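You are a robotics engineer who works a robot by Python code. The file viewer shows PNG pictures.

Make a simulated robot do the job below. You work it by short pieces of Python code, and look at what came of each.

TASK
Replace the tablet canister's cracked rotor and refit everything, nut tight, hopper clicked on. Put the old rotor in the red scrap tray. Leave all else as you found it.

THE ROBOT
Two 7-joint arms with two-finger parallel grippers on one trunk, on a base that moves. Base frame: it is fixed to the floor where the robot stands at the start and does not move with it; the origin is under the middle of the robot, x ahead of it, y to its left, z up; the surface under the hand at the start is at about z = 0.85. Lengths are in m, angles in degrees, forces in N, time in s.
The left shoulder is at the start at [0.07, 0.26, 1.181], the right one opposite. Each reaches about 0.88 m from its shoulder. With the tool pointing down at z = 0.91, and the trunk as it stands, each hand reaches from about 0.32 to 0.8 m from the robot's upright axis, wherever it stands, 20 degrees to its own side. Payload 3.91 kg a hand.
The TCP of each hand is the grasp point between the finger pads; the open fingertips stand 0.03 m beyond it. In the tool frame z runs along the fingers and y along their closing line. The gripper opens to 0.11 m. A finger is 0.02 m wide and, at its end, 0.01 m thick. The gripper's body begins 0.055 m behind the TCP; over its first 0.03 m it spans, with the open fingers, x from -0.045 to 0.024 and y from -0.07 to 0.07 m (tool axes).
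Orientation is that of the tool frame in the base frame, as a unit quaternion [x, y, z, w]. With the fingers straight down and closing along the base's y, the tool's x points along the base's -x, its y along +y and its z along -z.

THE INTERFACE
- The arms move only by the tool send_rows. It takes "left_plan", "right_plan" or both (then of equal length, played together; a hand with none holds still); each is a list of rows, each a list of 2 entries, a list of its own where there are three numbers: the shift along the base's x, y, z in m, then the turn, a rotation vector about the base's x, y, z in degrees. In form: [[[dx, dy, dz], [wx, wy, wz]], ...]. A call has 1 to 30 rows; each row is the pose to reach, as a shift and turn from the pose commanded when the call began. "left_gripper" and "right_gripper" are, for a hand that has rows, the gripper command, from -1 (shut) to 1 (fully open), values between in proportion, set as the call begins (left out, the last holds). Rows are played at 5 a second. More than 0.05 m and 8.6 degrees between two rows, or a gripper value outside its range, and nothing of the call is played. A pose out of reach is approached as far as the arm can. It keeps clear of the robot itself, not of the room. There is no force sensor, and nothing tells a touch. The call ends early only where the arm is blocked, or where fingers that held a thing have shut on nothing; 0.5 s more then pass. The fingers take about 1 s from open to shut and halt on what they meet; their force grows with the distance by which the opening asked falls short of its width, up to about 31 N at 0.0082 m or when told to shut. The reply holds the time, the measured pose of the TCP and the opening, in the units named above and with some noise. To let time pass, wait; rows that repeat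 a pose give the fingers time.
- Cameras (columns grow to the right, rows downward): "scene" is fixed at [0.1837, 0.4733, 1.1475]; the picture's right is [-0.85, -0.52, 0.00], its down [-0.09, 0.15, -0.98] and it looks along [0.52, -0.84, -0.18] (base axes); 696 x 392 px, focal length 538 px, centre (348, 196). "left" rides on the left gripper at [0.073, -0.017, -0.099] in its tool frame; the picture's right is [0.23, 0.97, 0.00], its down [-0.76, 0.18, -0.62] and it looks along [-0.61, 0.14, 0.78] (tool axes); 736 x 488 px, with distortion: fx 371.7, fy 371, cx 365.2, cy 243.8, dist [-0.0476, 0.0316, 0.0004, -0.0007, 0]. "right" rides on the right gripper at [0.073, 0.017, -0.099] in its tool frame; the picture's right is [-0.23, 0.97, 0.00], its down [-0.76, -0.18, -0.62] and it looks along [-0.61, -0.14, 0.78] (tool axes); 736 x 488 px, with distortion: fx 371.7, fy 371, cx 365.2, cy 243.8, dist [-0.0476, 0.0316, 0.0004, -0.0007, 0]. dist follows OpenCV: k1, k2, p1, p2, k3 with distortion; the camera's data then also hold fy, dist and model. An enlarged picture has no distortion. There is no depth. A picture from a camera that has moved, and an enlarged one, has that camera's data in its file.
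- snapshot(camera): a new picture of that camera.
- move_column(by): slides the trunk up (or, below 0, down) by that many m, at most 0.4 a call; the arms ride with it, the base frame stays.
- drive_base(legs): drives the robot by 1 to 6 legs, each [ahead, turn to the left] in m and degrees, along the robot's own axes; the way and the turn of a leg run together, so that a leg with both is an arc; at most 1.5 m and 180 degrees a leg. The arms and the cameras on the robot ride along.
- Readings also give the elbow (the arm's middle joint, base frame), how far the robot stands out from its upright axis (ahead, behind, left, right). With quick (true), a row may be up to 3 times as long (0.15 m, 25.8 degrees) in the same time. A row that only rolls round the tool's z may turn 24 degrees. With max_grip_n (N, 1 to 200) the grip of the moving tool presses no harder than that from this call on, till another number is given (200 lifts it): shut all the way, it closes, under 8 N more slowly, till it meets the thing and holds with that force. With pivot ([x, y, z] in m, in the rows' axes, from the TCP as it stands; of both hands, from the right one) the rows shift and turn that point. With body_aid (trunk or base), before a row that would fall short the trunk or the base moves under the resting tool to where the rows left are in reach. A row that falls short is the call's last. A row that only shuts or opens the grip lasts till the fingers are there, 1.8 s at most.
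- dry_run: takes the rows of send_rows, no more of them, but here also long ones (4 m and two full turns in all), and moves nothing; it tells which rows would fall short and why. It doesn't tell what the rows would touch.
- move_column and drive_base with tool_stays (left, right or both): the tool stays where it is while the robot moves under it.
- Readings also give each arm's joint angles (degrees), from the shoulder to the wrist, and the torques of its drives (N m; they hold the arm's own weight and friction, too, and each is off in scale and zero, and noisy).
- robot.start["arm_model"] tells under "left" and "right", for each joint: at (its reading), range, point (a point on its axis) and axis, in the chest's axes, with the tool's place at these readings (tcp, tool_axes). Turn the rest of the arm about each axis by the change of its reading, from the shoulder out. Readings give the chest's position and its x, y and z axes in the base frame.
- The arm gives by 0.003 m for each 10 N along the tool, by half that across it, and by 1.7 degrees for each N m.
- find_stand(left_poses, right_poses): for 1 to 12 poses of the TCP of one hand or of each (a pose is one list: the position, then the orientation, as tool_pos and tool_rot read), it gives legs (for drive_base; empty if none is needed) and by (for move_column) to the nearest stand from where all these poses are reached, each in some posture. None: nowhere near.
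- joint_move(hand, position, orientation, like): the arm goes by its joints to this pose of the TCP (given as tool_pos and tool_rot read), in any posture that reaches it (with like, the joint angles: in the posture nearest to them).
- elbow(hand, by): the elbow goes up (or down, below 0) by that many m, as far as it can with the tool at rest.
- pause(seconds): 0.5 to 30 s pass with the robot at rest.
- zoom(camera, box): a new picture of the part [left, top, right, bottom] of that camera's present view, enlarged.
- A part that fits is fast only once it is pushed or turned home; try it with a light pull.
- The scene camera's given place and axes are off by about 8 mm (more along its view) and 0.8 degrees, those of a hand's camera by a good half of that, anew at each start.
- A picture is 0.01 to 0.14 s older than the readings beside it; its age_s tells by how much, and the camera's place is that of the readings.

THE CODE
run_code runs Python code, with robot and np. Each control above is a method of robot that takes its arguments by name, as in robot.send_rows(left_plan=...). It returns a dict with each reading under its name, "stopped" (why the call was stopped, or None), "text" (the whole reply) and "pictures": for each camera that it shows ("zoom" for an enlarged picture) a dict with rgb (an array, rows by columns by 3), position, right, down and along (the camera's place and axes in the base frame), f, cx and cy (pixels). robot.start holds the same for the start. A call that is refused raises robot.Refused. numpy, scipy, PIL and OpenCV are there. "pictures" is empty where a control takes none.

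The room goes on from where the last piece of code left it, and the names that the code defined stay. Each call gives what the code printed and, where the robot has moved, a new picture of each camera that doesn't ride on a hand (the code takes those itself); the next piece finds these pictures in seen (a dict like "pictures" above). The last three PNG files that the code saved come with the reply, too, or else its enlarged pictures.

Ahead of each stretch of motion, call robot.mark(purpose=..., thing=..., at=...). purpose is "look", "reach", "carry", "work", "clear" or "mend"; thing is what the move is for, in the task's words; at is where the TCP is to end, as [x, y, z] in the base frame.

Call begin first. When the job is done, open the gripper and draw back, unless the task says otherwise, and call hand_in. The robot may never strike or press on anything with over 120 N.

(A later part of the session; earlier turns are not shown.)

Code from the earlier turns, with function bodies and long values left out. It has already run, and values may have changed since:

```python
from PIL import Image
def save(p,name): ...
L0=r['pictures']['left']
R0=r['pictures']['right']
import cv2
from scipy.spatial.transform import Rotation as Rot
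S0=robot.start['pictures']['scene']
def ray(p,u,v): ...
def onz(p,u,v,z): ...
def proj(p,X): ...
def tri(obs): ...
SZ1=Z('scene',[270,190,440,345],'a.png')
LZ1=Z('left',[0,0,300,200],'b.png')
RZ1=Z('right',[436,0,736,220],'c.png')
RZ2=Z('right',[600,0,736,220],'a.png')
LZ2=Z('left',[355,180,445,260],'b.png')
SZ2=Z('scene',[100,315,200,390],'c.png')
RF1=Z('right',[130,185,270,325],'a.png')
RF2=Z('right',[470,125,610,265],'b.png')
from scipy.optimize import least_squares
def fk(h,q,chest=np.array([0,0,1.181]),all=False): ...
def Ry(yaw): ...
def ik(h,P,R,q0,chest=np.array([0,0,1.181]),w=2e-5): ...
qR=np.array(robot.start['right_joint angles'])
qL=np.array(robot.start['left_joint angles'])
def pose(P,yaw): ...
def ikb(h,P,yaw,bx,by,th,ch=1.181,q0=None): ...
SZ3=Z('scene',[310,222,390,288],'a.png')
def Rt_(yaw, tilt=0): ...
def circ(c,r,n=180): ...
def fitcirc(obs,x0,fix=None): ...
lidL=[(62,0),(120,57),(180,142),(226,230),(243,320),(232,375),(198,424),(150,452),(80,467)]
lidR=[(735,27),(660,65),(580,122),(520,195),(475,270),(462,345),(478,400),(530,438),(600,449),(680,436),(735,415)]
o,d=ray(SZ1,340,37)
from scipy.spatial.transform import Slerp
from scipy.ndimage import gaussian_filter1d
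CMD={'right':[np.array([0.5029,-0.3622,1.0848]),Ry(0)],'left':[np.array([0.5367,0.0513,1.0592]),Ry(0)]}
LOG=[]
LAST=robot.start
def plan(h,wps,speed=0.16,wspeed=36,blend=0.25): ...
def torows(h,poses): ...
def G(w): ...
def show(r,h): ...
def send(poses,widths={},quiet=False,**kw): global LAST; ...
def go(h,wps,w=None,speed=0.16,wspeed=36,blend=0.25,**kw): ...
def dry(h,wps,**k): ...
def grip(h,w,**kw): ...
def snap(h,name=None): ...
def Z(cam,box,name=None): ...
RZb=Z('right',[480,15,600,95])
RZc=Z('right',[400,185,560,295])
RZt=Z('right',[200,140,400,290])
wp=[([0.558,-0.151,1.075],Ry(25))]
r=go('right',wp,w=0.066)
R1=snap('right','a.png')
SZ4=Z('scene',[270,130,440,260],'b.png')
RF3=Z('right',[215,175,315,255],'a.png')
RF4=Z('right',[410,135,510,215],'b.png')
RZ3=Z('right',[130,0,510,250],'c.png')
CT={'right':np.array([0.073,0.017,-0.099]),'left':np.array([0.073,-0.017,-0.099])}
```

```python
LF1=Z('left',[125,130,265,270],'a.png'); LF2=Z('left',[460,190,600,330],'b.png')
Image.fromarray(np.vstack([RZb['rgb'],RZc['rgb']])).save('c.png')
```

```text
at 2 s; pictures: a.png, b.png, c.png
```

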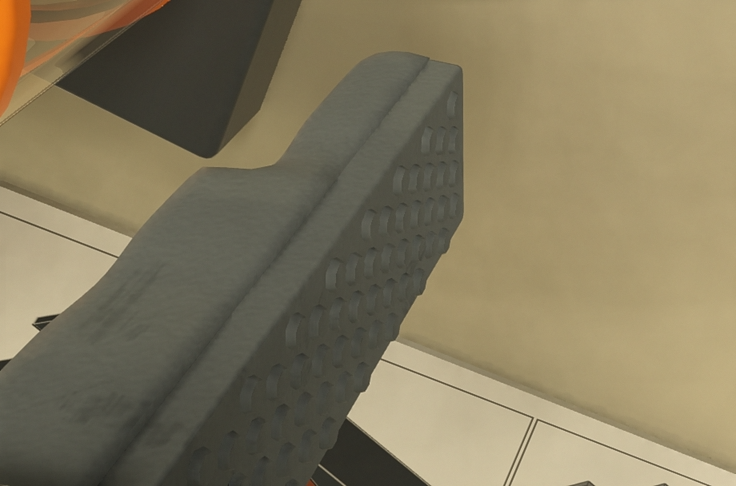

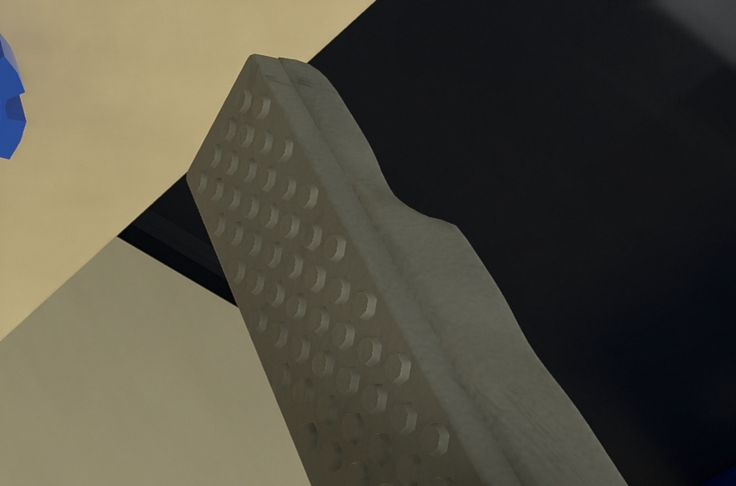

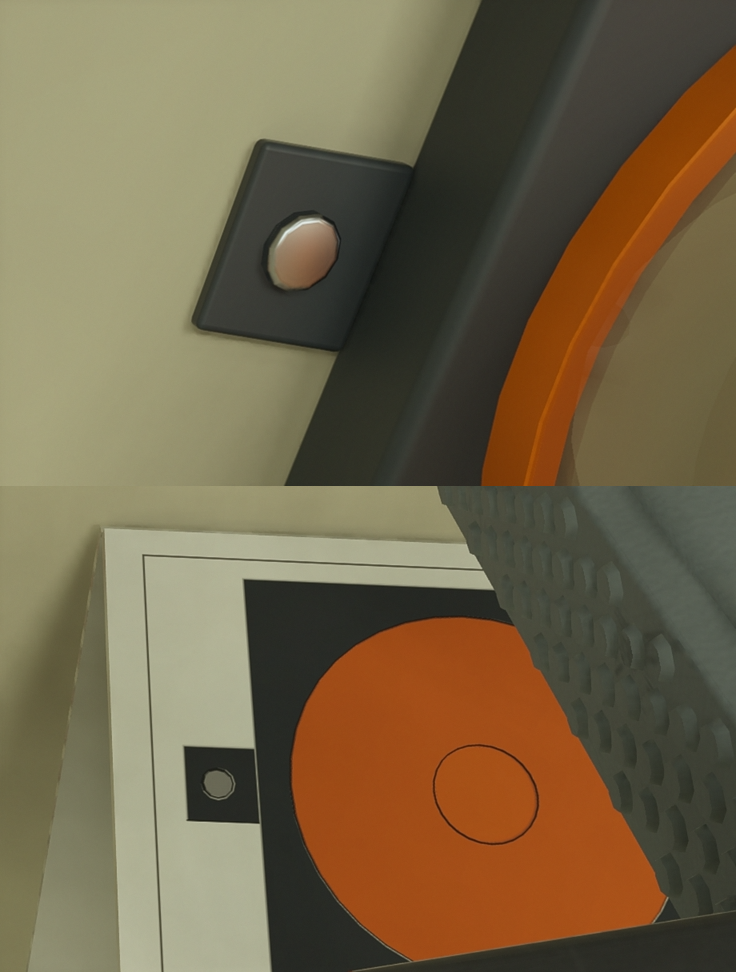

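```python
def camR(p):
    M=np.array([p['right'],p['down'],p['along']]).T
    U,_,V=np.linalg.svd(M); return U@V
ST={}   # station -> dict(h,P,R,w, cam pose)
def station(name,h,rd,pics):
    ST[name]=dict(h=h,P=np.array(rd[h+'_tool_pos']),R=Rot.from_quat(rd[h+'_tool_rot']).as_matrix(),w=rd[h+'_width'],cP=np.array(pics[0]['position']),cR=camR(pics[0]))
    for p in pics: p['st']=name
station('r0','right',robot.start,[R0,RZ1,RZ2,RF1,RF2,RZb,RZc,RZt])
station('l0','left',robot.start,[L0,LZ1,LZ2,LF1,LF2])
station('r1','right',LAST,[R1,RF3,RF4,RZ3])
for p in (S0,SZ1,SZ2,SZ3,SZ4): p['st']='scene'
def nrm(p,u,v):
    fx=p['f']; fy=p.get('fy',fx)
    if p.get('dist') is not None and np.any(p['dist']):
        K=np.array([[fx,0,p['cx']],[0,fy,p['cy']],[0,0,1]])
        return cv2.undistortPoints(np.array([[[u,v]]],float),K,np.array(p['dist']))[0,0]
    return np.array([(u-p['cx'])/fx,(v-p['cy'])/fy])
FO=[('notch',-1,RF1,415,57),('notch',1,RF2,244,52),('notch',-1,RF3,355,94),('notch',1,RF4,280,101),('notch',-1,LF1,430,58),('notch',1,LF2,279,58),
('near',-1,RF1,443,52),('near',1,RF2,212,60),('near',-1,RF3,405,86),('near',1,RF4,227,114),('near',-1,LF1,463,67),('near',1,LF2,251,53),
('far',-1,RF1,512,177),('far',1,RF2,214,220),('far',-1,RF3,505,312),('far',-1,LF1,464,216),('far',1,LF2,186,177),
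('sh',-1,RF1,235,224),('sh',1,RF2,463,157),('sh',-1,RF3,77,385),('sh',1,RF4,579,295),('sh',-1,LF1,203,168),('sh',1,LF2,457,225)]
F0={'notch':([0.01,0.004,0.03],[0.0007,0.002,0.0007]),'near':([0.01,0.0008,0.03],[0.0005,0.001,0.0005]),'far':([-0.01,0.0008,0.03],[0.0005,0.001,0.0005]),'sh':([0.01,0.016,0.005],[0.002,0.01,0.01])}
PO=[('boltR',RZb,303,253,.6),('boltR',RZ3,275,9,1),('cardBR',RZc,143,555-486,.4),('cardBR',RZ3,44,253,.5),('blkBR',RZc,244,579-486,.4),('blkBR',RZ3,91,285,.5),
('circ',RZc,486,794-486,.4),('circ',RZ3,157,422,.5),('circ',SZ3,152,68,.7),('cbolt',RZc,218,784-486,.4),('cbolt',RZ3,17,368,.5),
('blkBL',RF3,488,107,.4),('blkBL',SZ1,212,197,.6),
('boltL',SZ1,212,313,.7),('boltL',LZ1,492,263,.6),('cFL',SZ1,312,312,1),('cFL',LZ1,500,50,1),('cFLb',SZ1,313,362,1),('cFLb',LZ1,533,40,1),
('cRL',SZ1,167,232,1),('cRL',LZ1,370,426,1),('cRL',RZ3,705,95,1),('cRR',RZ1,280,334,1.5),('cRR',RZ3,222,201,1),
('hole',SZ2,322,96,.4),('hole',LZ2,382,351,.3),('hole',R1,601,239,.8),('knob',SZ4,338,224,.7),('knob',RZ3,454,257,1)]
SO=[]  # finger features seen in the scene camera: (feature, side, station, pic,u,v,sig)
CO=[]  # circle rim points: (circle name, pic, u, v, sig)
C0={}
def expm(v): return cv2.Rodrigues(np.asarray(v,float))[0]
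def logm(M): return cv2.Rodrigues(M)[0].ravel()
SOL={}
def nominal():
    N={}
    for h in ('left','right'):
        ss=[s for s in ST.values() if s['h']==h]
        Rm=Rot.from_matrix([s['R'].T@s['cR'] for s in ss]).mean().as_matrix()
        tm=(np.sum([s['R'].T@(s['cP']-s['P']) for s in ss],0)+6*CT[h])/(len(ss)+6)
        N[h]=(tm,Rm)
    return N
def stpose(s,N):
    tm,Rm=N[s['h']]; R2=s['cR']@Rm.T; R=s['R']@expm(0.5*logm(s['R'].T@R2)); return (s['P']+s['cP']-R@tm)/2,R
def BA(verbose=True):
    global SOL,NOM
    NOM=N=nominal(); base={k:stpose(s,N) for k,s in ST.items()}
    X={}
    for c in ('left','right','scene'): X['m'+c]=np.zeros(6)
    for k in ST: X['s'+k]=np.zeros(6)
    for k in F0: X['f'+k]=np.array(F0[k][0])
    for k in sorted(set(o[0] for o in PO)): X['p'+k]=tri([o[1:4] for o in PO if o[0]==k])[0]
    for k in C0: X['c'+k]=np.array(C0[k],float)
    for k in X:
        if k in SOL: X[k]=SOL[k]
    keys=list(X); off=np.cumsum([0]+[len(X[k]) for k in keys])
    un=lambda x:{k:x[off[i]:off[i+1]] for i,k in enumerate(keys)}
    fo=[(n,s,p['st'],nrm(p,u,v)) for n,s,p,u,v in FO]; po=[(n,p['st'],nrm(p,u,v),sg) for n,p,u,v,sg in PO]
    co=[(n,p['st'],np.array([np.r_[nrm(p,u,v),1] for u,v in pts]),sg) for n,p,pts,sg in CO]
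    sR=camR(S0); sP=np.array(S0['position'])
    def f(x,rep=False):
        V=un(x); res=[]; lab=[]
        def add(l,r): res.append(np.atleast_1d(r)); lab.append(l)
        M={}
        for h in ('left','right'):
            m=V['m'+h]; M[h]=(N[h][0]+m[:3],N[h][1]@expm(m[3:])); add('m'+h,m/np.r_[[0.003]*3,[0.005]*3])
        m=V['mscene']; C={'scene':(sP+m[:3],sR@expm(m[3:]))}; add('mscene',m/np.r_[[0.007]*3,[0.009]*3])
        for k,s in ST.items():
            d=V['s'+k]; P=base[k][0]+d[:3]; R=base[k][1]@expm(d[3:]); add('s'+k,d/np.r_[[0.0005]*3,[0.0015]*3])
            C[k]=(P+R@M[s['h']][0],R@M[s['h']][1])
        for k in F0: add('f'+k,(V['f'+k]-F0[k][0])/F0[k][1])
        add('sym',(V['fnear']-V['ffar']*[-1,1,1])/0.0002)
        for n,sd,st,uv in fo:
            a=V['f'+n]; t,R=M[ST[st]['h']]; c=R.T@(np.array([a[0],sd*(ST[st]['w']/2+a[1]),a[2]])-t); add((n,sd,st),(c[:2]/c[2]-uv)*371/0.5)
        for n,st,uv,sg in po:
            t,R=C[st]; c=R.T@(V['p'+n]-t); add((n,st),(c[:2]/c[2]-uv)*(538 if st=='scene' else 371)/sg)
        for n,st,D,sg in co:
            t,R=C[st]; a=V['c'+n]; d=D@R.T; k=(a[2]-t[2])/d[:,2]; Xw=t+d*k[:,None]
            e=Xw[:,:2]-a[:2]; rr=np.linalg.norm(e,axis=1); nn=e/rr[:,None]
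            tg=np.c_[-nn[:,1],nn[:,0],0*rr]; pl=np.cross(d,tg); pl/=np.linalg.norm(pl,axis=1)[:,None]
            add((n,st),(rr-a[3])*np.abs((pl[:,:2]*nn).sum(1))/k*(538 if st=='scene' else 371)/sg)
        if rep: return lab,res,C,M
        return np.concatenate(res)
    s=least_squares(f,np.concatenate([X[k] for k in keys]),x_scale=0.001,loss='soft_l1',f_scale=2)
    SOL=un(s.x); lab,res,C,M=f(s.x,True); globals().update(CAMS=C,MOUNT=M)
    sd=un(np.sqrt(np.diag(np.linalg.pinv(s.jac.T@s.jac))))
    if verbose:
        for k in keys:
            if k[0]!='s': print(k,SOL[k],'+-',(sd[k]*1000).round(1))
        print('cost',s.cost,[(l,r.round(1)) for l,r in zip(lab,res) if np.abs(r).max()>2.2])
def cal(p):
    q=dict(p)
    if p.get('st') in CAMS: t,R=CAMS[p['st']]
    elif 'h' not in p: t,R=CAMS['scene']
    else:
        h=p['h']
        if p.get('st') in ST: P,Rr=stpose(ST[p['st']],NOM)
        else: Rr=camR(p)@NOM[h][1].T; P=np.array(p['position'])-Rr@NOM[h][0]
        t=P+Rr@MOUNT[h][0];R=Rr@MOUNT[h][1]
    q.update(position=t,right=R[:,0],down=R[:,1],along=R[:,2]); return q
CO=[('lid',LZ1,lidL,1.5),('lid',RZ1,lidR,1.5),('lid',RZ3,[(283,75),(255,150),(250,215),(272,290),(330,360),(400,393),(450,399),(520,388),(580,355),(640,280),(658,200),(646,125),(600,50)],1.5)]
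C0={'lid':[0.558,-0.15,0.97,0.061]}
BA()
```

```text
mleft [ 0.004  -0.0002 -0.0006  0.0055  0.0041  0.0029] +- [0.6 0.7 0.7 4.1 4.2 1.3]
mright [ 0.002   0.0032 -0.0022  0.0005  0.0012  0.0017] +- [0.5 0.5 0.7 3.3 2.7 1. ]
mscene [-0.0008 -0.0079 -0.0054 -0.0078  0.0029 -0.0028] +- [4.  5.  4.  5.3 4.8 5.7]
fnotch [0.01   0.0038 0.0298] +- [0.3 0.2 0.5]
fnear [0.0097 0.0005 0.0301] +- [0.1 0.2 0.3]
ffar [-0.0097  0.0005  0.0301] +- [0.1 0.2 0.3]
fsh [0.01   0.0143 0.001 ] +- [0.3 0.3 0.6]
pblkBL [ 0.6769 -0.2005  0.8666] +- [1.7 0.9 2.2]
pblkBR [ 0.6495 -0.3002  0.8642] +- [1.4 0.9 1.8]
pboltL [ 0.583  -0.0703  0.8576] +- [1.5 1.2 2.5]
pboltR [ 0.5244 -0.224   0.8534] +- [1.  0.8 2.1]
pcFL [ 0.5151 -0.059   0.8774] +- [1.2 1.2 2.7]
pcFLb [ 0.5152 -0.058   0.8519] +- [1.3 1.3 2.8]
pcRL [ 0.5793 -0.0583  0.9718] +- [1.5 0.9 1.9]
pcRR [ 0.5876 -0.2335  0.8938] +- [1.4 0.9 2.6]
pcardBR [ 0.6407 -0.3221  0.8589] +- [1.3 0.9 1.8]
pcbolt [ 0.672  -0.3161  0.9085] +- [1.3 0.8 1.5]
pcirc [ 0.6879 -0.258   0.9094] +- [1.4 0.8 1.5]
phole [0.653  0.1162 0.8865] +- [1.7 1.3 2.2]
pknob [ 0.5525 -0.1477  0.9942] +- [0.9 0.7 1.8]
clid [ 0.5546 -0.1475  0.9645  0.0608] +- [0.8 0.5 1.1 0.3]
cost 427.8316836897489 [(('far', 1, 'r0'), array([-0. , -3.6])), (('cRL', 'scene'), array([ 12.8, -50. ])), (('cRL', 'l0'), array([ 2.3, -3.2])), (('cRL', 'r1'), array([ -1.2, 140.6]))]
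at 2 s; pictures: none, as the robot has not moved
```

```python
PO=[o for o in PO if not (o[0]=='cRL' and o[1] is RZ3) and o[0]!='cRR']
SOL={}
BA()
print(proj(cal(RZ3),[SOL['pcFL'],SOL['pcRL'],SOL['pboltL']]))
for v in (217,224,254,262,278,283,315): 
    o,d=ray(cal(SZ4),338,v); t=((SOL['clid'][:2]-o[:2])@d[:2])/(d[:2]@d[:2]); print(v,o+t*d)
```

```text
mleft [ 0.0039 -0.0005 -0.0006  0.0053  0.0059  0.0029] +- [0.6 0.7 0.7 4.1 4.4 1.3]
mright [ 0.0018  0.0035 -0.0021  0.0008 -0.0007  0.0013] +- [0.5 0.5 0.7 3.3 2.6 1. ]
mscene [ 0.0008 -0.004  -0.0095 -0.0048  0.0061 -0.0011] +- [3.9 4.7 4.  5.3 4.7 5.7]
fnotch [0.01   0.0038 0.0298] +- [0.3 0.2 0.5]
fnear [0.0097 0.0005 0.0301] +- [0.1 0.2 0.3]
ffar [-0.0097  0.0005  0.0301] +- [0.1 0.2 0.3]
fsh [0.0099 0.0143 0.0011] +- [0.3 0.3 0.6]
pblkBL [ 0.6784 -0.2011  0.8641] +- [1.7 0.9 2.3]
pblkBR [ 0.6497 -0.3007  0.8637] +- [1.4 0.8 1.8]
pboltL [ 0.5849 -0.0713  0.854 ] +- [1.5 1.2 2.5]
pboltR [ 0.5245 -0.2243  0.8529] +- [1.  0.8 2.1]
pcFL [ 0.5163 -0.0601  0.8738] +- [1.2 1.2 2.7]
pcFLb [ 0.5163 -0.0589  0.8482] +- [1.3 1.3 2.8]
pcRL [ 0.6436 -0.1075  0.8766] +- [2.3 2.  2.9]
pcardBR [ 0.6409 -0.3226  0.8585] +- [1.4 0.9 1.8]
pcbolt [ 0.6722 -0.3166  0.9081] +- [1.3 0.8 1.5]
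pcirc [ 0.6887 -0.2584  0.9082] +- [1.4 0.8 1.5]
phole [0.6549 0.1174 0.884 ] +- [1.6 1.3 2.1]
pknob [ 0.5533 -0.1475  0.9916] +- [1.  0.7 1.8]
clid [ 0.5548 -0.1476  0.9642  0.0608] +- [0.7 0.5 1.1 0.3]
cost 22.41229010056926 [(('far', 1, 'r0'), array([ 0.1, -3.6]))]
[[696.9653  94.7677]
 [497.5582 362.3888]
 [601.8586 242.7892]]
217 [ 0.5539 -0.1482  0.9947]
224 [ 0.5539 -0.1482  0.9915]
254 [ 0.5538 -0.1482  0.9776]
262 [ 0.5538 -0.1482  0.9739]
278 [ 0.5538 -0.1482  0.9664]
283 [ 0.5538 -0.1482  0.9641]
315 [ 0.5538 -0.1482  0.949 ]
at 2 s; pictures: none, as the robot has not moved
```

```python
robot.mark(purpose='reach',thing='hopper',at=[0.5546,-0.1477,1.002])
r=go('right',[([0.5540,-0.1492,1.0015],)],speed=0.1)
def look(h,name,boxes=(),files=()):
    ps=[snap(h)]+[Z(h,b) for b in boxes]
    station(name,h,LAST,ps)
    for p,f in zip(ps,files):
        if f: save(p,f)
    P,R=stpose(ST[name],NOM); print(name,'pose',P,'minus cmd',((P-CMD[h][0])*1000).round(1))
    return ps
R2,RZ4=look('right','r2',[[250,130,490,290]],['a.png','b.png'])
SZ5=Z('scene',[300,160,410,250],'c.png')
print(proj(cal(RZ4),[[0.5546,-0.1477,0.9915]]))
```

```text
right t 3.9 cmd [ 0.554  -0.1492  1.0015] err mm [0.3 0.3 0.5] rot err [-0.14  0.09 -0.04] w 0.066 q [117.4, 14.7, -120.9, 93.7, -65.2, 25.0, 142.2] tau [30.63, 0.82, 6.7, -2.98, 0.06, -0.01, 0.15] stopped None
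r2 pose [ 0.5539 -0.1485  1.0019] minus cmd [-0.1  0.7  0.4]
[[331.372  281.1609]]
at 4 s; pictures: scene, a.png, b.png, c.png
```

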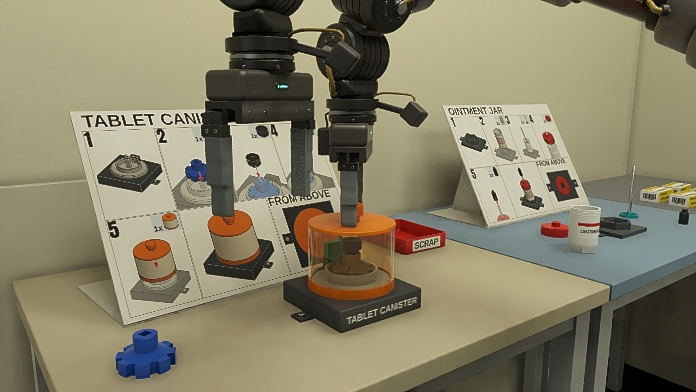

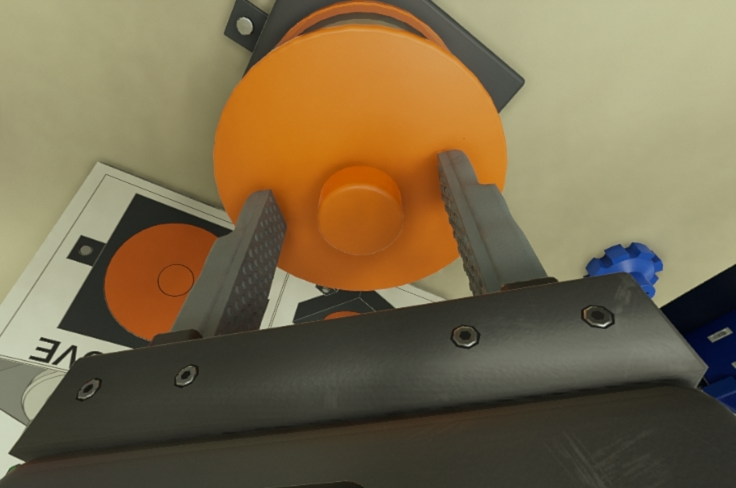

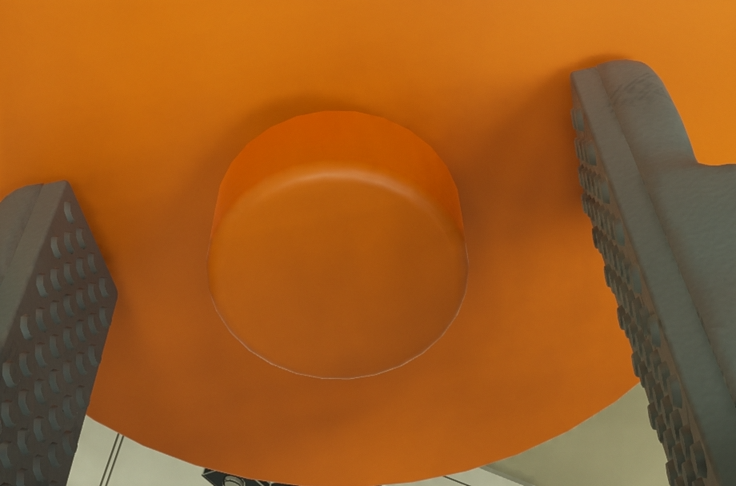

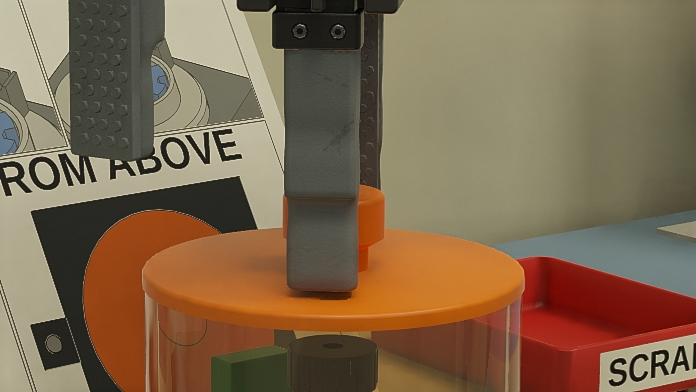

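```python
RZ5=Z('right',[50,150,280,310]); RZ5['st']='r2'; RZ6=Z('right',[190,0,550,230]); RZ6['st']='r2'
robot.mark(purpose='reach',thing='hopper',at=[0.5546,-0.1477,1.002])
r=send({'right':[(np.array([0.5545,-0.1483,1.0015]),CMD['right'][1])]},{'right':0})
HOP=list(CMD['right'])
R3,RZ7=look('right','r3',[[250,130,490,290]],[None,'a.png']); SH0=Z('scene',[290,220,420,320])
robot.mark(purpose='work',thing='hopper',at=[0.5545,-0.1483,1.0265])
r=go('right',[(HOP[0]+[0,0,0.025],)],speed=0.025)
R4,RZ8=look('right','r4',[[250,130,490,290]],[None,'b.png'])
Z('scene',[280,160,430,320],'c.png');
```

```text
right t 4.7 cmd [ 0.5545 -0.1483  1.0015] err mm [1.5 0.2 0.4] rot err [-0.14  0.09 -0.04] w 0.0306 q [117.3, 14.6, -121.0, 93.3, -65.2, 25.2, 141.9] tau [31.04, 0.02, 6.44, -3.56, -0.05, -0.05, 0.14] stopped None
r3 pose [ 0.5557 -0.1476  1.0017] minus cmd [1.2 0.7 0.2]
right t 6.4 cmd [ 0.5545 -0.1483  1.0265] err mm [ 1.4 -0.6  0.6] rot err [-0.05  0.22 -0.04] w 0.0306 q [119.6, 14.5, -120.0, 92.4, -67.1, 27.8, 140.9] tau [31.81, 0.79, 7.06, -3.56, -0.02, 0.03, 0.11] stopped None
r4 pose [ 0.556  -0.1484  1.0269] minus cmd [ 1.5 -0.1  0.4]
at 6 s; pictures: scene, a.png, b.png, c.png
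```

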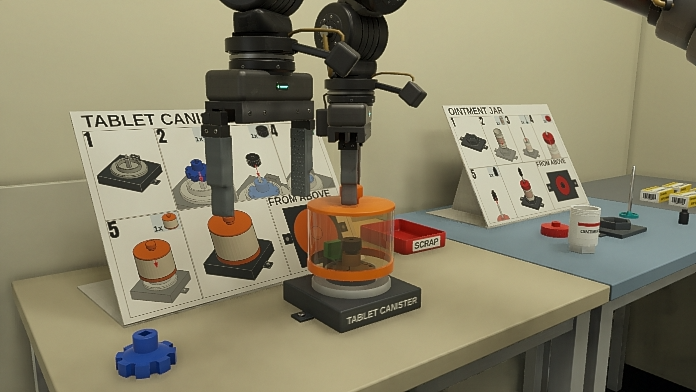

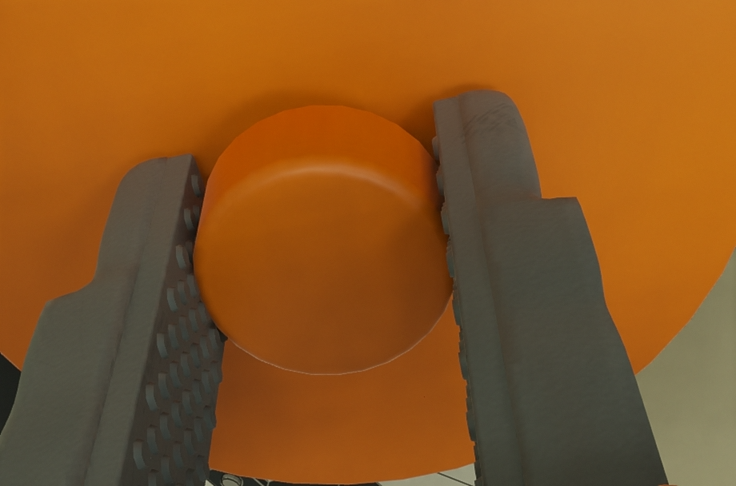

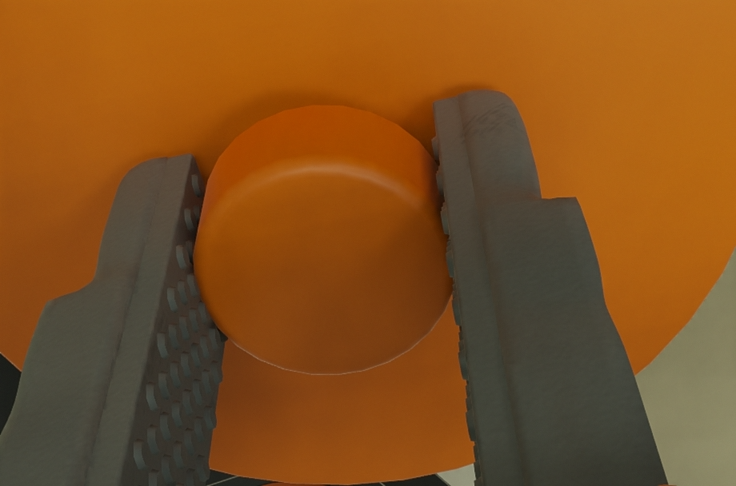

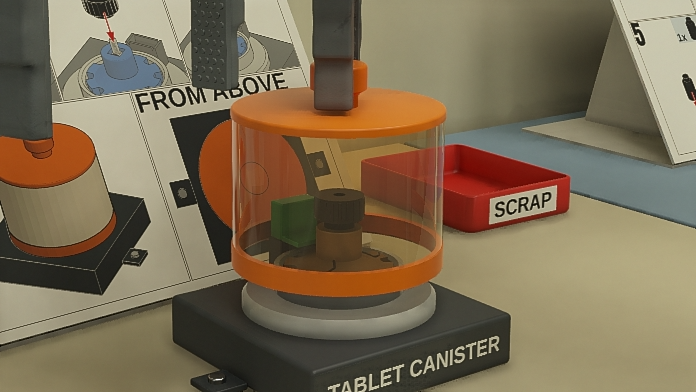

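```python
SH0['st']='scene'
save(RZ5,'a.png');save(RZ6,'b.png');save(SH0,'c.png')
AX=np.array([0.5548,-0.1477])
def axz(p,u,v,ax=None):
    ax=AX if ax is None else np.array(ax[:2])
    o,d=ray(cal(p),u,v); t=((ax-o[:2])@d[:2])/(d[:2]@d[:2]); return o+t*d
print('nut top',axz(SZ3,356,103))
wp=[(HOP[0]+[0,0,0.105],None,0.12),([0.42,-0.35,1.09],Ry(25)),([0.42,-0.35,0.99],),([0.42,-0.35,0.9755],None,0.03)]
dry('right',wp)
```

```text
nut top [ 0.5542 -0.1481  0.9421]
18 every row is in reach
at 6 s; pictures: scene, a.png, b.png, c.png
```

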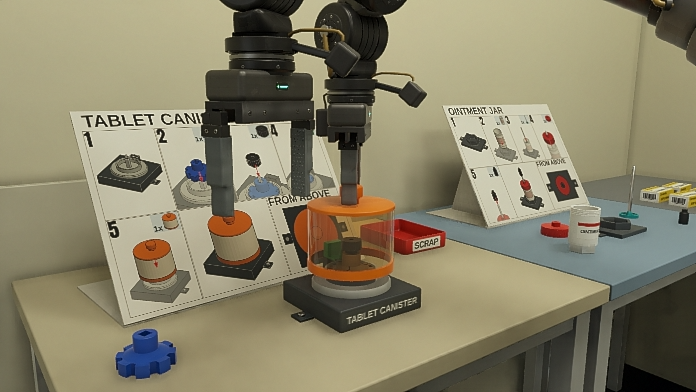

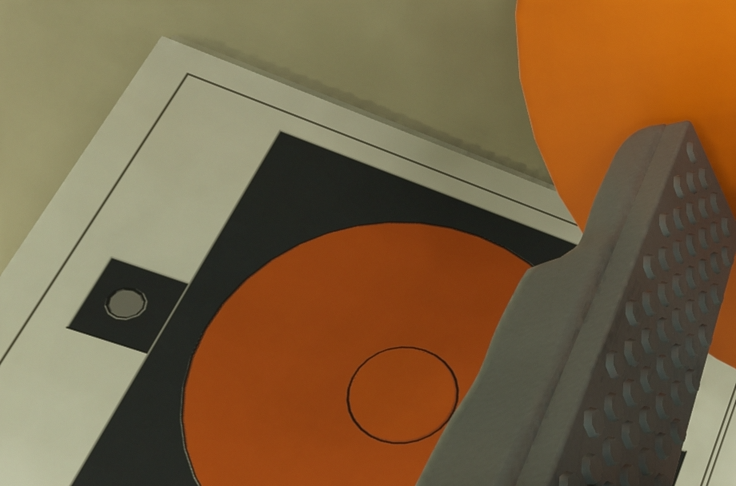

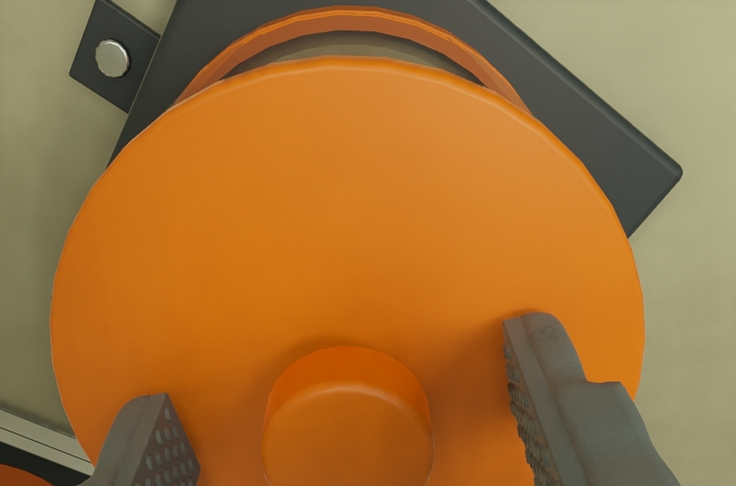

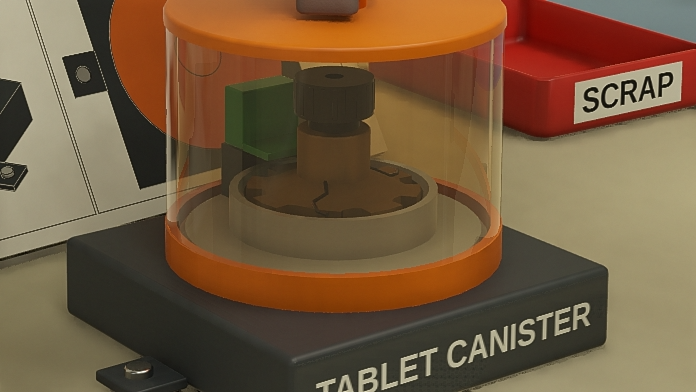

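```python
PO+=[('cardBR',RZ5,187,74,.4),('blkBR',RZ5,280,131,.4),('cbolt',RZ5,125,304,.4),('circ',RZ5,403,395,.5),('boltR',RZ6,112,59,.6),('cbolt',SH0,83,74,.4),('knob',RZ4,338,271,1)]
FO+=[('near',-1,RZ7,191,154),('near',1,RZ7,433,102),('sh',-1,RZ7,49,301),('sh',1,RZ7,577,197)]
CO+=[('lid',RZ6,[(105,172),(68,232),(50,320),(62,400),(628,238),(645,320),(640,385),(585,170)],1.2),('hopbot',SH0,[(175,272),(215,294),(275,308),(335,312),(400,307),(460,290),(495,268)],1),('hopbot',RZ6,[(225,48),(275,20),(345,5),(420,18),(470,45),(510,85)],1.2),('hopbot',LZ1,[(325,0),(370,65),(397,140),(402,200),(385,270)],1.2),('hopbot',RZb,[(735,46),(625,160),(527,320),(484,450)],1)]
C0['hopbot']=[0.555,-0.148,0.875,0.06]
BA()
for uv in [(215,294),(335,312),(460,290)]:
    print([ (z,round(np.hypot(*(onz(cal(SH0),*uv,z)[:2]-AX)),4)) for z in (0.873,0.875,0.877)])
print(onz(cal(S0),610,287,0.85),onz(cal(S0),420,383,0.85),onz(cal(R0),168,0,0.85),onz(cal(R0),214,320,0.85),onz(cal(L0),601,124,0.85),onz(cal(L0),474,0,0.85))
print(proj(cal(S0),circ([0.42,-0.35,0.85],0.061,8)))
```

```text
mleft [ 0.0041 -0.0004 -0.0013  0.0067  0.0054  0.0027] +- [0.6 0.7 0.6 4.  4.2 1.3]
mright [ 0.002   0.0026 -0.0031  0.0023  0.0042  0.0019] +- [0.5 0.4 0.6 3.1 2.2 0.9]
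mscene [ 0.0089  0.0056 -0.0239  0.0188  0.0252  0.0022] +- [4.6 4.8 5.6 8.2 6.5 5.4]
fnotch [0.0101 0.004  0.0297] +- [0.3 0.2 0.5]
fnear [0.0097 0.0008 0.0301] +- [0.1 0.1 0.3]
ffar [-0.0097  0.0008  0.0301] +- [0.1 0.2 0.3]
fsh [0.01   0.0145 0.0008] +- [0.3 0.2 0.5]
pblkBL [ 0.6729 -0.1997  0.8721] +- [1.8 0.7 2.5]
pblkBR [ 0.6487 -0.2996  0.8649] +- [1.1 0.7 1.3]
pboltL [ 0.5832 -0.0706  0.8576] +- [1.2 1.1 2. ]
pboltR [ 0.5235 -0.2237  0.8554] +- [0.8 0.5 1.6]
pcFL [ 0.5158 -0.0602  0.8752] +- [1.1 1.1 2.2]
pcFLb [ 0.5157 -0.059   0.8501] +- [1.1 1.2 2.3]
pcRL [ 0.6397 -0.1053  0.8823] +- [2.2 1.8 2.7]
pcardBR [ 0.6398 -0.3215  0.8602] +- [1.1 0.8 1.4]
pcbolt [ 0.6722 -0.3161  0.9082] +- [1.2 0.8 1.3]
pcirc [ 0.6868 -0.2574  0.9105] +- [1.2 0.6 1.3]
phole [0.6537 0.117  0.8854] +- [1.4 1.2 1.9]
pknob [ 0.5516 -0.1478  0.9938] +- [0.9 0.5 1.5]
clid [ 0.5543 -0.1473  0.9656  0.0606] +- [0.6 0.4 0.9 0.2]
chopbot [ 0.5538 -0.1476  0.8805  0.0602] +- [0.9 0.5 1.4 0.6]
cost 344.00783779062874 [('mscene', array([ 1.3,  0.8, -3.4,  2.1,  2.8,  0.2])), (('far', 1, 'r0'), array([-0.2, -3.7])), (('circ', 'scene'), array([-4.1,  3.9])), (('cbolt', 'scene'), array([130.3, -18. ]))]
[(0.873, np.float64(0.0449)), (0.875, np.float64(0.0479)), (0.877, np.float64(0.0513))]
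[(0.873, np.float64(0.0412)), (0.875, np.float64(0.0466)), (0.877, np.float64(0.0521))]
[(0.873, np.float64(0.0506)), (0.875, np.float64(0.0526)), (0.877, np.float64(0.0551))]
[ 0.2443 -0.4207  0.85  ] [0.3838 0.0048 0.85  ] [ 0.4208 -0.4934  0.85  ] [ 0.7713 -0.6351  0.85  ] [0.5224 0.2591 0.85  ] [0.4645 0.1162 0.85  ]
[[448.6756 275.2481]
 [450.1208 284.2347]
 [473.4902 292.2259]
 [505.3671 293.7014]
 [524.0832 287.535 ]
 [518.7732 278.225 ]
 [495.3125 271.3822]
 [467.3133 270.2321]]
at 6 s; pictures: none, as the robot has not moved
```

```python
PO=[o for o in PO if not (o[0]=='cbolt' and o[1] is SH0)]
FO=[o for o in FO if not (o[0]=='far' and o[2] is RF2)]
SOL={};BA()
robot.mark(purpose='carry',thing='hopper',at=[0.42,-0.35,0.976])
r=go('right',[(HOP[0]+[0,0,0.105],None,0.12),([0.42,-0.35,1.09],Ry(25)),([0.42,-0.35,0.99],),([0.42,-0.35,0.9765],None,0.03)])
Z('scene',[420,190,570,310],'a.png');snap('right','b.png');
```

```text
mleft [ 0.0041 -0.0007 -0.0011  0.0059  0.0071  0.0029] +- [0.6 0.7 0.6 3.9 4.3 1.3]
mright [ 0.002   0.003  -0.0029  0.0007  0.0022  0.0023] +- [0.5 0.4 0.6 3.  2.2 0.9]
mscene [ 0.001  -0.0045 -0.0103 -0.0037  0.0064  0.0013] +- [3.7 4.2 3.7 5.  4.6 5.1]
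fnotch [0.01   0.004  0.0296] +- [0.3 0.2 0.5]
fnear [0.0096 0.0008 0.0301] +- [0.1 0.1 0.3]
ffar [-0.0096  0.0007  0.0301] +- [0.1 0.2 0.3]
fsh [0.0099 0.0145 0.0009] +- [0.3 0.2 0.5]
pblkBL [ 0.678  -0.2009  0.8648] +- [1.5 0.7 2. ]
pblkBR [ 0.649  -0.3001  0.8649] +- [1.1 0.7 1.3]
pboltL [ 0.5848 -0.0711  0.8545] +- [1.2 1.1 2. ]
pboltR [ 0.5239 -0.224   0.8547] +- [0.8 0.6 1.6]
pcFL [ 0.5163 -0.0601  0.874 ] +- [1.1 1.1 2.2]
pcFLb [ 0.5162 -0.0589  0.8486] +- [1.1 1.2 2.3]
pcRL [ 0.6434 -0.1072  0.8773] +- [2.1 1.8 2.5]
pcardBR [ 0.64   -0.322   0.8603] +- [1.1 0.8 1.4]
pcbolt [ 0.6713 -0.3161  0.9096] +- [1.  0.7 1.2]
pcirc [ 0.6881 -0.258   0.9094] +- [1.1 0.6 1.2]
phole [0.6544 0.1174 0.8849] +- [1.4 1.2 1.8]
pknob [ 0.5531 -0.1475  0.9914] +- [0.8 0.5 1.4]
clid [ 0.5547 -0.1473  0.9651  0.0607] +- [0.6 0.4 0.9 0.2]
chopbot [ 0.5543 -0.1475  0.8788  0.0602] +- [0.9 0.5 1.4 0.6]
cost 24.714007496716103 []
right t 10.5 cmd [ 0.42   -0.35    0.9765] err mm [-0.7 -1.9  2.6] rot err [-0.05  0.22  0.07] w 0.0306 q [125.4, 50.7, -127.4, 127.4, -70.2, 12.0, 136.5] tau [22.39, -8.0, 7.34, -1.67, 0.07, 0.1, 0.11] stopped None
at 10 s; pictures: scene, a.png, b.png
```

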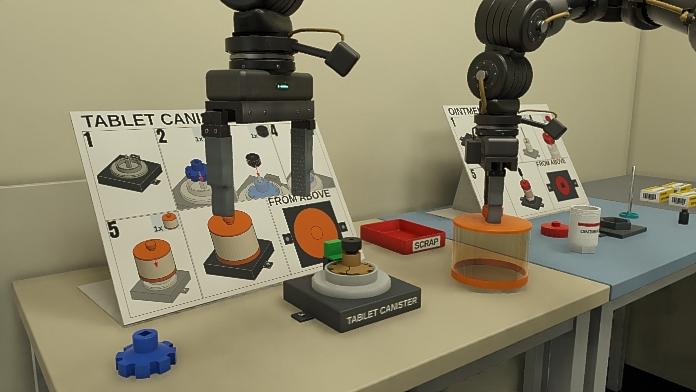

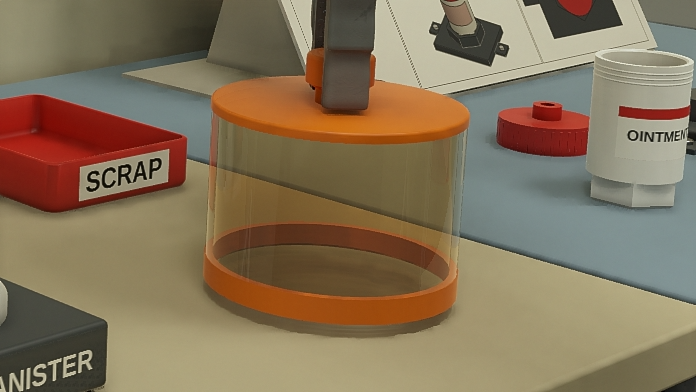

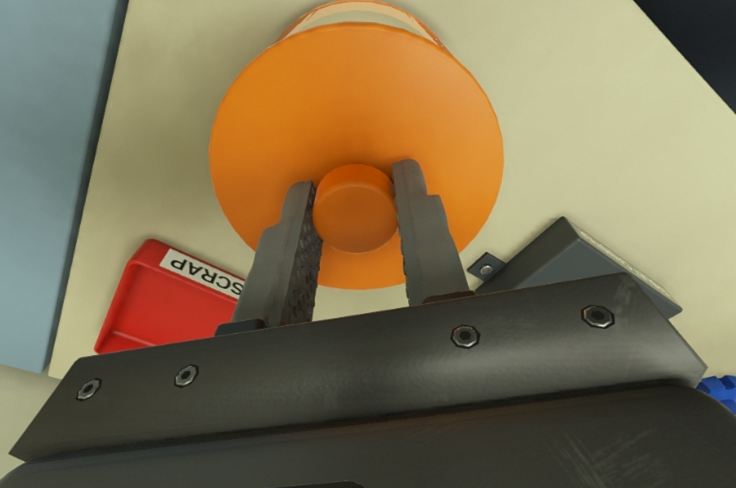

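```python
robot.mark(purpose='carry',thing='hopper',at=[0.42,-0.35,0.970])
r=go('right',[([0.42,-0.35,0.970],None,0.02)])
Z('scene',[420,190,570,310],'a.png');R5,=look('right','r5')
SZ6=Z('scene',[305,225,400,305],'b.png');SZ6['st']='scene'
LZ3=Z('left',[0,0,230,190],'c.png');LZ3['st']='l0'
```

```text
right t 11.2 cmd [ 0.42 -0.35  0.97] err mm [ 1.4 -0.4  1.8] rot err [-0.05  0.22  0.07] w 0.0306 q [124.4, 50.7, -127.6, 127.1, -69.8, 11.0, 136.3] tau [19.53, -7.35, 6.25, -1.49, -0.14, -0.07, 0.15] stopped None
r5 pose [ 0.4209 -0.3504  0.9713] minus cmd [ 0.9 -0.4  1.3]
at 11 s; pictures: scene, a.png, b.png, c.png
```

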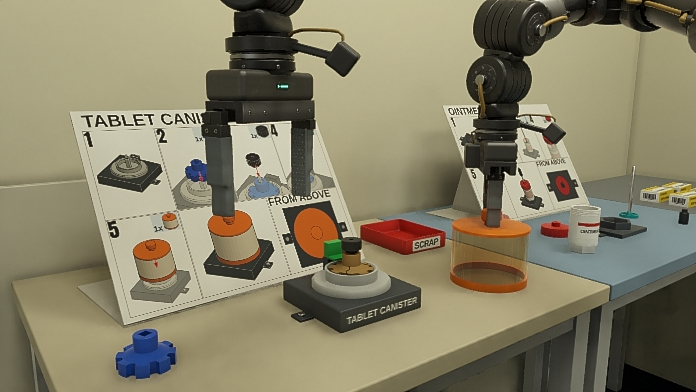

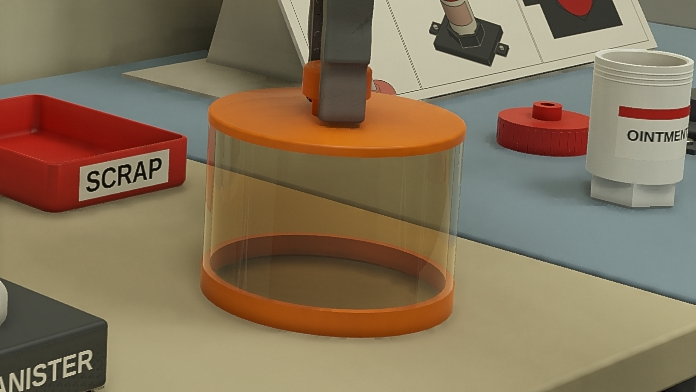

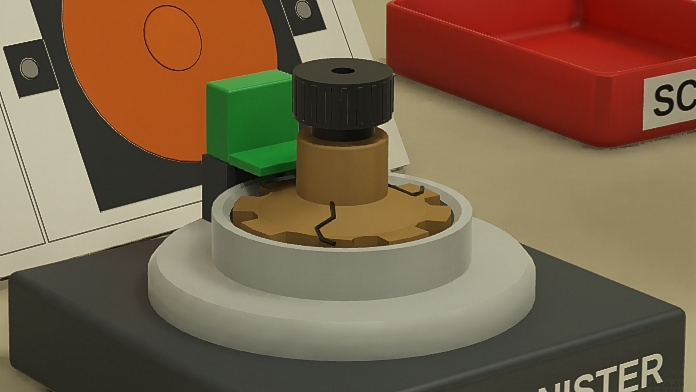

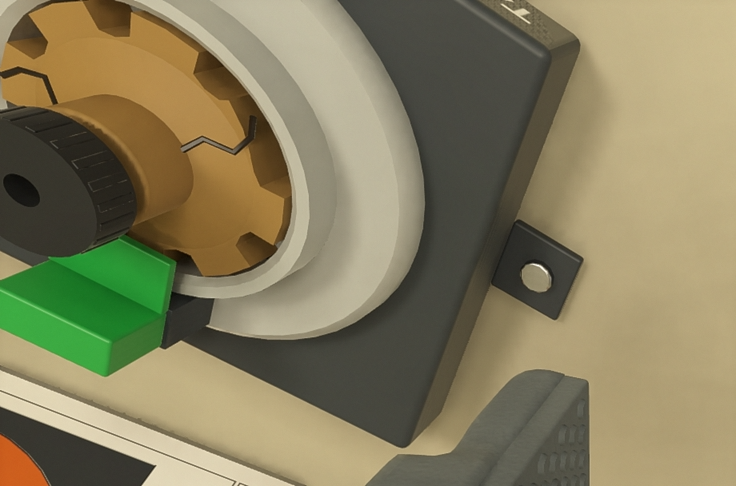

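```python
HOPT=list(CMD['right'])
robot.mark(purpose='clear',thing='hopper',at=[0.43,-0.35,1.06])
ps=[tuple(CMD['right'])]*2+plan('right',[([0.42,-0.35,1.02],),([0.43,-0.35,1.06],)],speed=0.12)
r=send({'right':ps},{'right':0.052})
R6,RZ9=look('right','r6',[[400,110,700,310]],['a.png','b.png'])
PO+=[('gTLR',SZ6,207,82,.5),('gTLR',LZ3,106,377,.7),('gTLF',SZ6,227,90,.5),('gTLF',LZ3,111,343,.7),('gST',SZ6,259,166,.5),('gST',LZ3,169,262,.7),('gSB',SZ6,259,177,.5),('gSB',LZ3,177,260,.7),('gIN',SZ6,228,152,.5),('gIN',LZ3,161,318,.7),('gBLR',SZ6,208,154,.5),('gBLR',LZ3,161,347,.7),('nut',SZ6,343,71,.3),('nut',LZ3,21,190,.4),
('k2',SZ6,334,217,.5),('k2',LZ3,203,139,.6),('k3',SZ6,318,229,.5),('k3',LZ3,234,152,.6),('cbolt',SZ6,303,9,.5),('blkBL',SZ6,100,211,.4),('blkBL',LZ3,155,465,.5),('circ',SZ6,173,38,.4)]
BA()
Z('scene',[420,190,570,310],'c.png');
```

```text
right t 13.6 cmd [ 0.43 -0.35  1.06] err mm [-0.8 -1.   0.4] rot err [-0.16  0.2   0.07] w 0.0519 q [136.0, 49.0, -125.2, 123.7, -75.7, 24.6, 133.7] tau [20.08, -9.34, 6.78, -3.3, 0.0, 0.08, 0.08] stopped None
r6 pose [ 0.4289 -0.3499  1.0599] minus cmd [-1.1  0.1 -0.1]
mleft [ 0.0041 -0.0004 -0.0012  0.0063  0.0054  0.003 ] +- [0.5 0.5 0.6 3.7 2.9 1.2]
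mright [ 0.0021  0.0028 -0.003   0.0006  0.0024  0.0016] +- [0.5 0.4 0.6 3.  2.2 0.9]
mscene [ 0.0021 -0.0055 -0.0108 -0.0037  0.0062 -0.0002] +- [2.6 3.7 3.  3.7 3.1 4.9]
fnotch [0.01   0.004  0.0296] +- [0.3 0.2 0.5]
fnear [0.0096 0.0007 0.0301] +- [0.1 0.1 0.3]
ffar [-0.0096  0.0008  0.0301] +- [0.1 0.2 0.3]
fsh [0.01   0.0145 0.0009] +- [0.3 0.2 0.5]
pblkBL [ 0.6784 -0.201   0.8647] +- [1.2 0.7 1.4]
pblkBR [ 0.6493 -0.3003  0.8648] +- [1.1 0.7 1.3]
pboltL [ 0.5848 -0.0715  0.8544] +- [1.2 0.9 1.9]
pboltR [ 0.5241 -0.2241  0.8546] +- [0.8 0.6 1.5]
pcFL [ 0.5161 -0.0603  0.8741] +- [1.  1.1 2.2]
pcFLb [ 0.516  -0.0591  0.8487] +- [1.1 1.1 2.2]
pcRL [ 0.6436 -0.1078  0.8768] +- [2.  1.6 2.4]
pcardBR [ 0.6403 -0.3222  0.8602] +- [1.  0.8 1.3]
pcbolt [ 0.6716 -0.3162  0.9095] +- [1.  0.7 1.1]
pcirc [ 0.6885 -0.2581  0.9093] +- [1.1 0.6 1.2]
pgBLR [ 0.6058 -0.1546  0.9079] +- [1.2 1.3 1.6]
pgIN [ 0.5951 -0.1497  0.9114] +- [1.2 1.2 1.6]
pgSB [ 0.5796 -0.144   0.9079] +- [1.1 1.2 1.6]
pgST [ 0.5791 -0.1437  0.9114] +- [1.1 1.2 1.6]
pgTLF [ 0.5948 -0.1499  0.9301] +- [1.1 1.3 1.5]
pgTLR [ 0.6049 -0.1539  0.9302] +- [1.2 1.3 1.5]
phole [0.6544 0.1172 0.8847] +- [1.3 1.  1.7]
pk2 [ 0.548  -0.1324  0.9047] +- [0.9 1.1 1.6]
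pk3 [ 0.5503 -0.1271  0.9023] +- [0.9 1.  1.6]
pknob [ 0.5534 -0.1475  0.991 ] +- [0.8 0.5 1.3]
pnut [ 0.555  -0.1489  0.9417] +- [0.8 1.  1.3]
clid [ 0.5547 -0.1474  0.9652  0.0607] +- [0.6 0.4 0.9 0.2]
chopbot [ 0.5543 -0.1477  0.8788  0.0601] +- [0.8 0.5 1.3 0.6]
cost 28.72022937604399 []
at 14 s; pictures: scene, a.png, b.png, c.png
```

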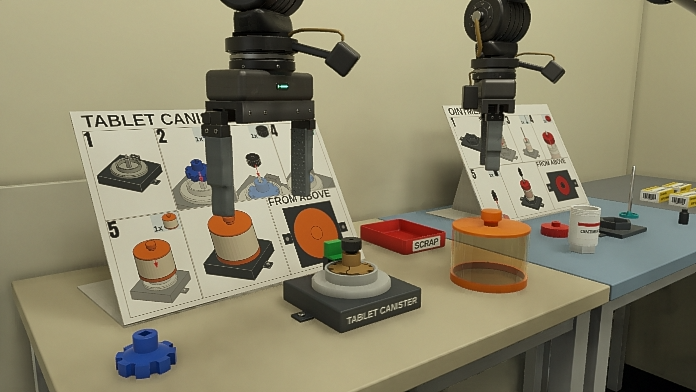

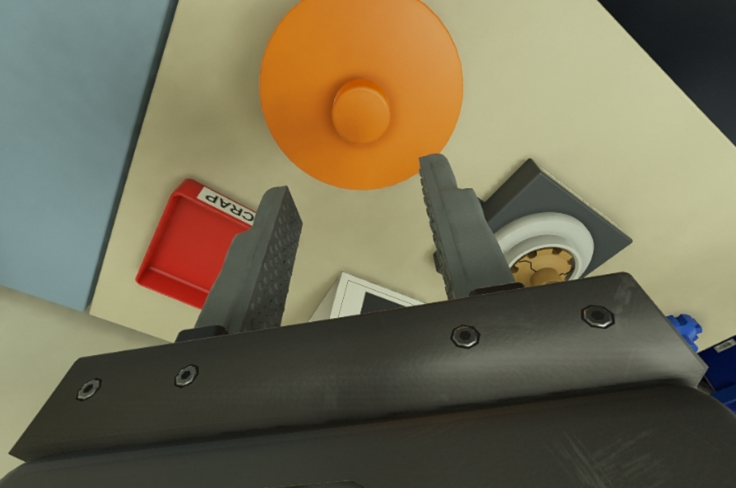

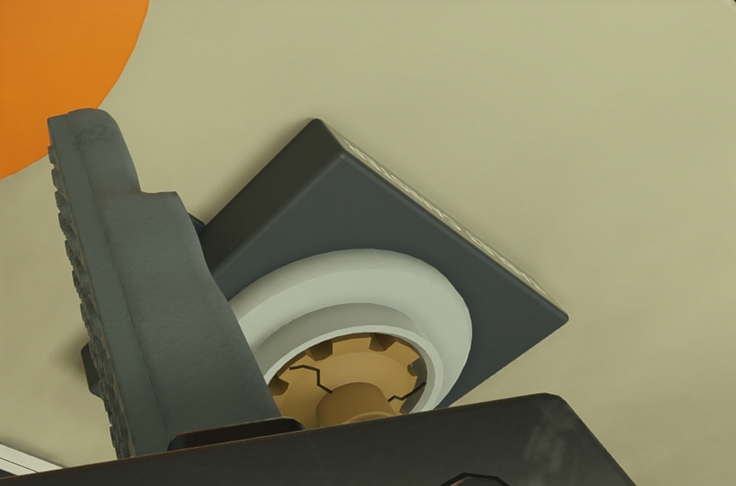

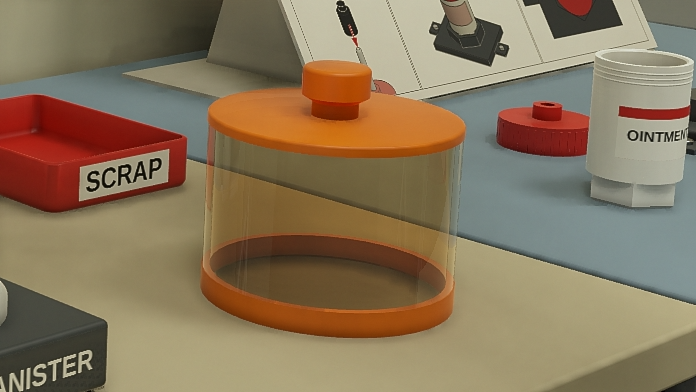

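```python
AX=np.array([0.5548,-0.1478]); TH=-21.5
def W(u,v,z):
    c,s=np.cos(np.radians(TH)),np.sin(np.radians(TH)); return np.array([AX[0]+c*u-s*v,AX[1]+s*u+c*v,z])
def UV(P):
    c,s=np.cos(np.radians(TH)),np.sin(np.radians(TH)); d=np.array(P[:2])-AX; return np.array([c*d[0]+s*d[1],-s*d[0]+c*d[1],P[2]])
RG=Rt_(TH,-30)
print(UV(onz(cal(SZ6),277,69,0.9302)))
wp=[(W(0.0315,0,0.995),RG)]
txt=robot.dry_run(left_plan=torows('left',plan('left',wp+[(W(0.0315,0,0.935),)])))['text'];print(txt)
if 'every row' in txt:
    robot.mark(purpose='reach',thing='green piece over the rotor',at=list(W(0.0315,0,0.942)))
    r=go('left',wp,w=0.052)
    L1,LZ4,LF3=look('left','l1',[[260,60,480,230],[270,130,500,280]],['a.png','b.png'])
    Z('scene',[150,110,350,230],'c.png')
```

```text
[ 0.0478 -0.0125  0.9302]
every row is in reach
left t 15.9 cmd [ 0.5841 -0.1593  0.995 ] err mm [-2.9  1.2  1.6] rot err [0.02 0.28 0.25] w 0.0526 q [104.1, -17.7, -101.2, 68.3, -68.2, -8.9, 155.9] tau [26.25, 5.85, 3.76, -3.55, 0.44, -0.68, 0.23] stopped None
l1 pose [ 0.5806 -0.1582  0.9961] minus cmd [-3.5  1.2  1.1]
at 16 s; pictures: scene, a.png, b.png, c.png
```

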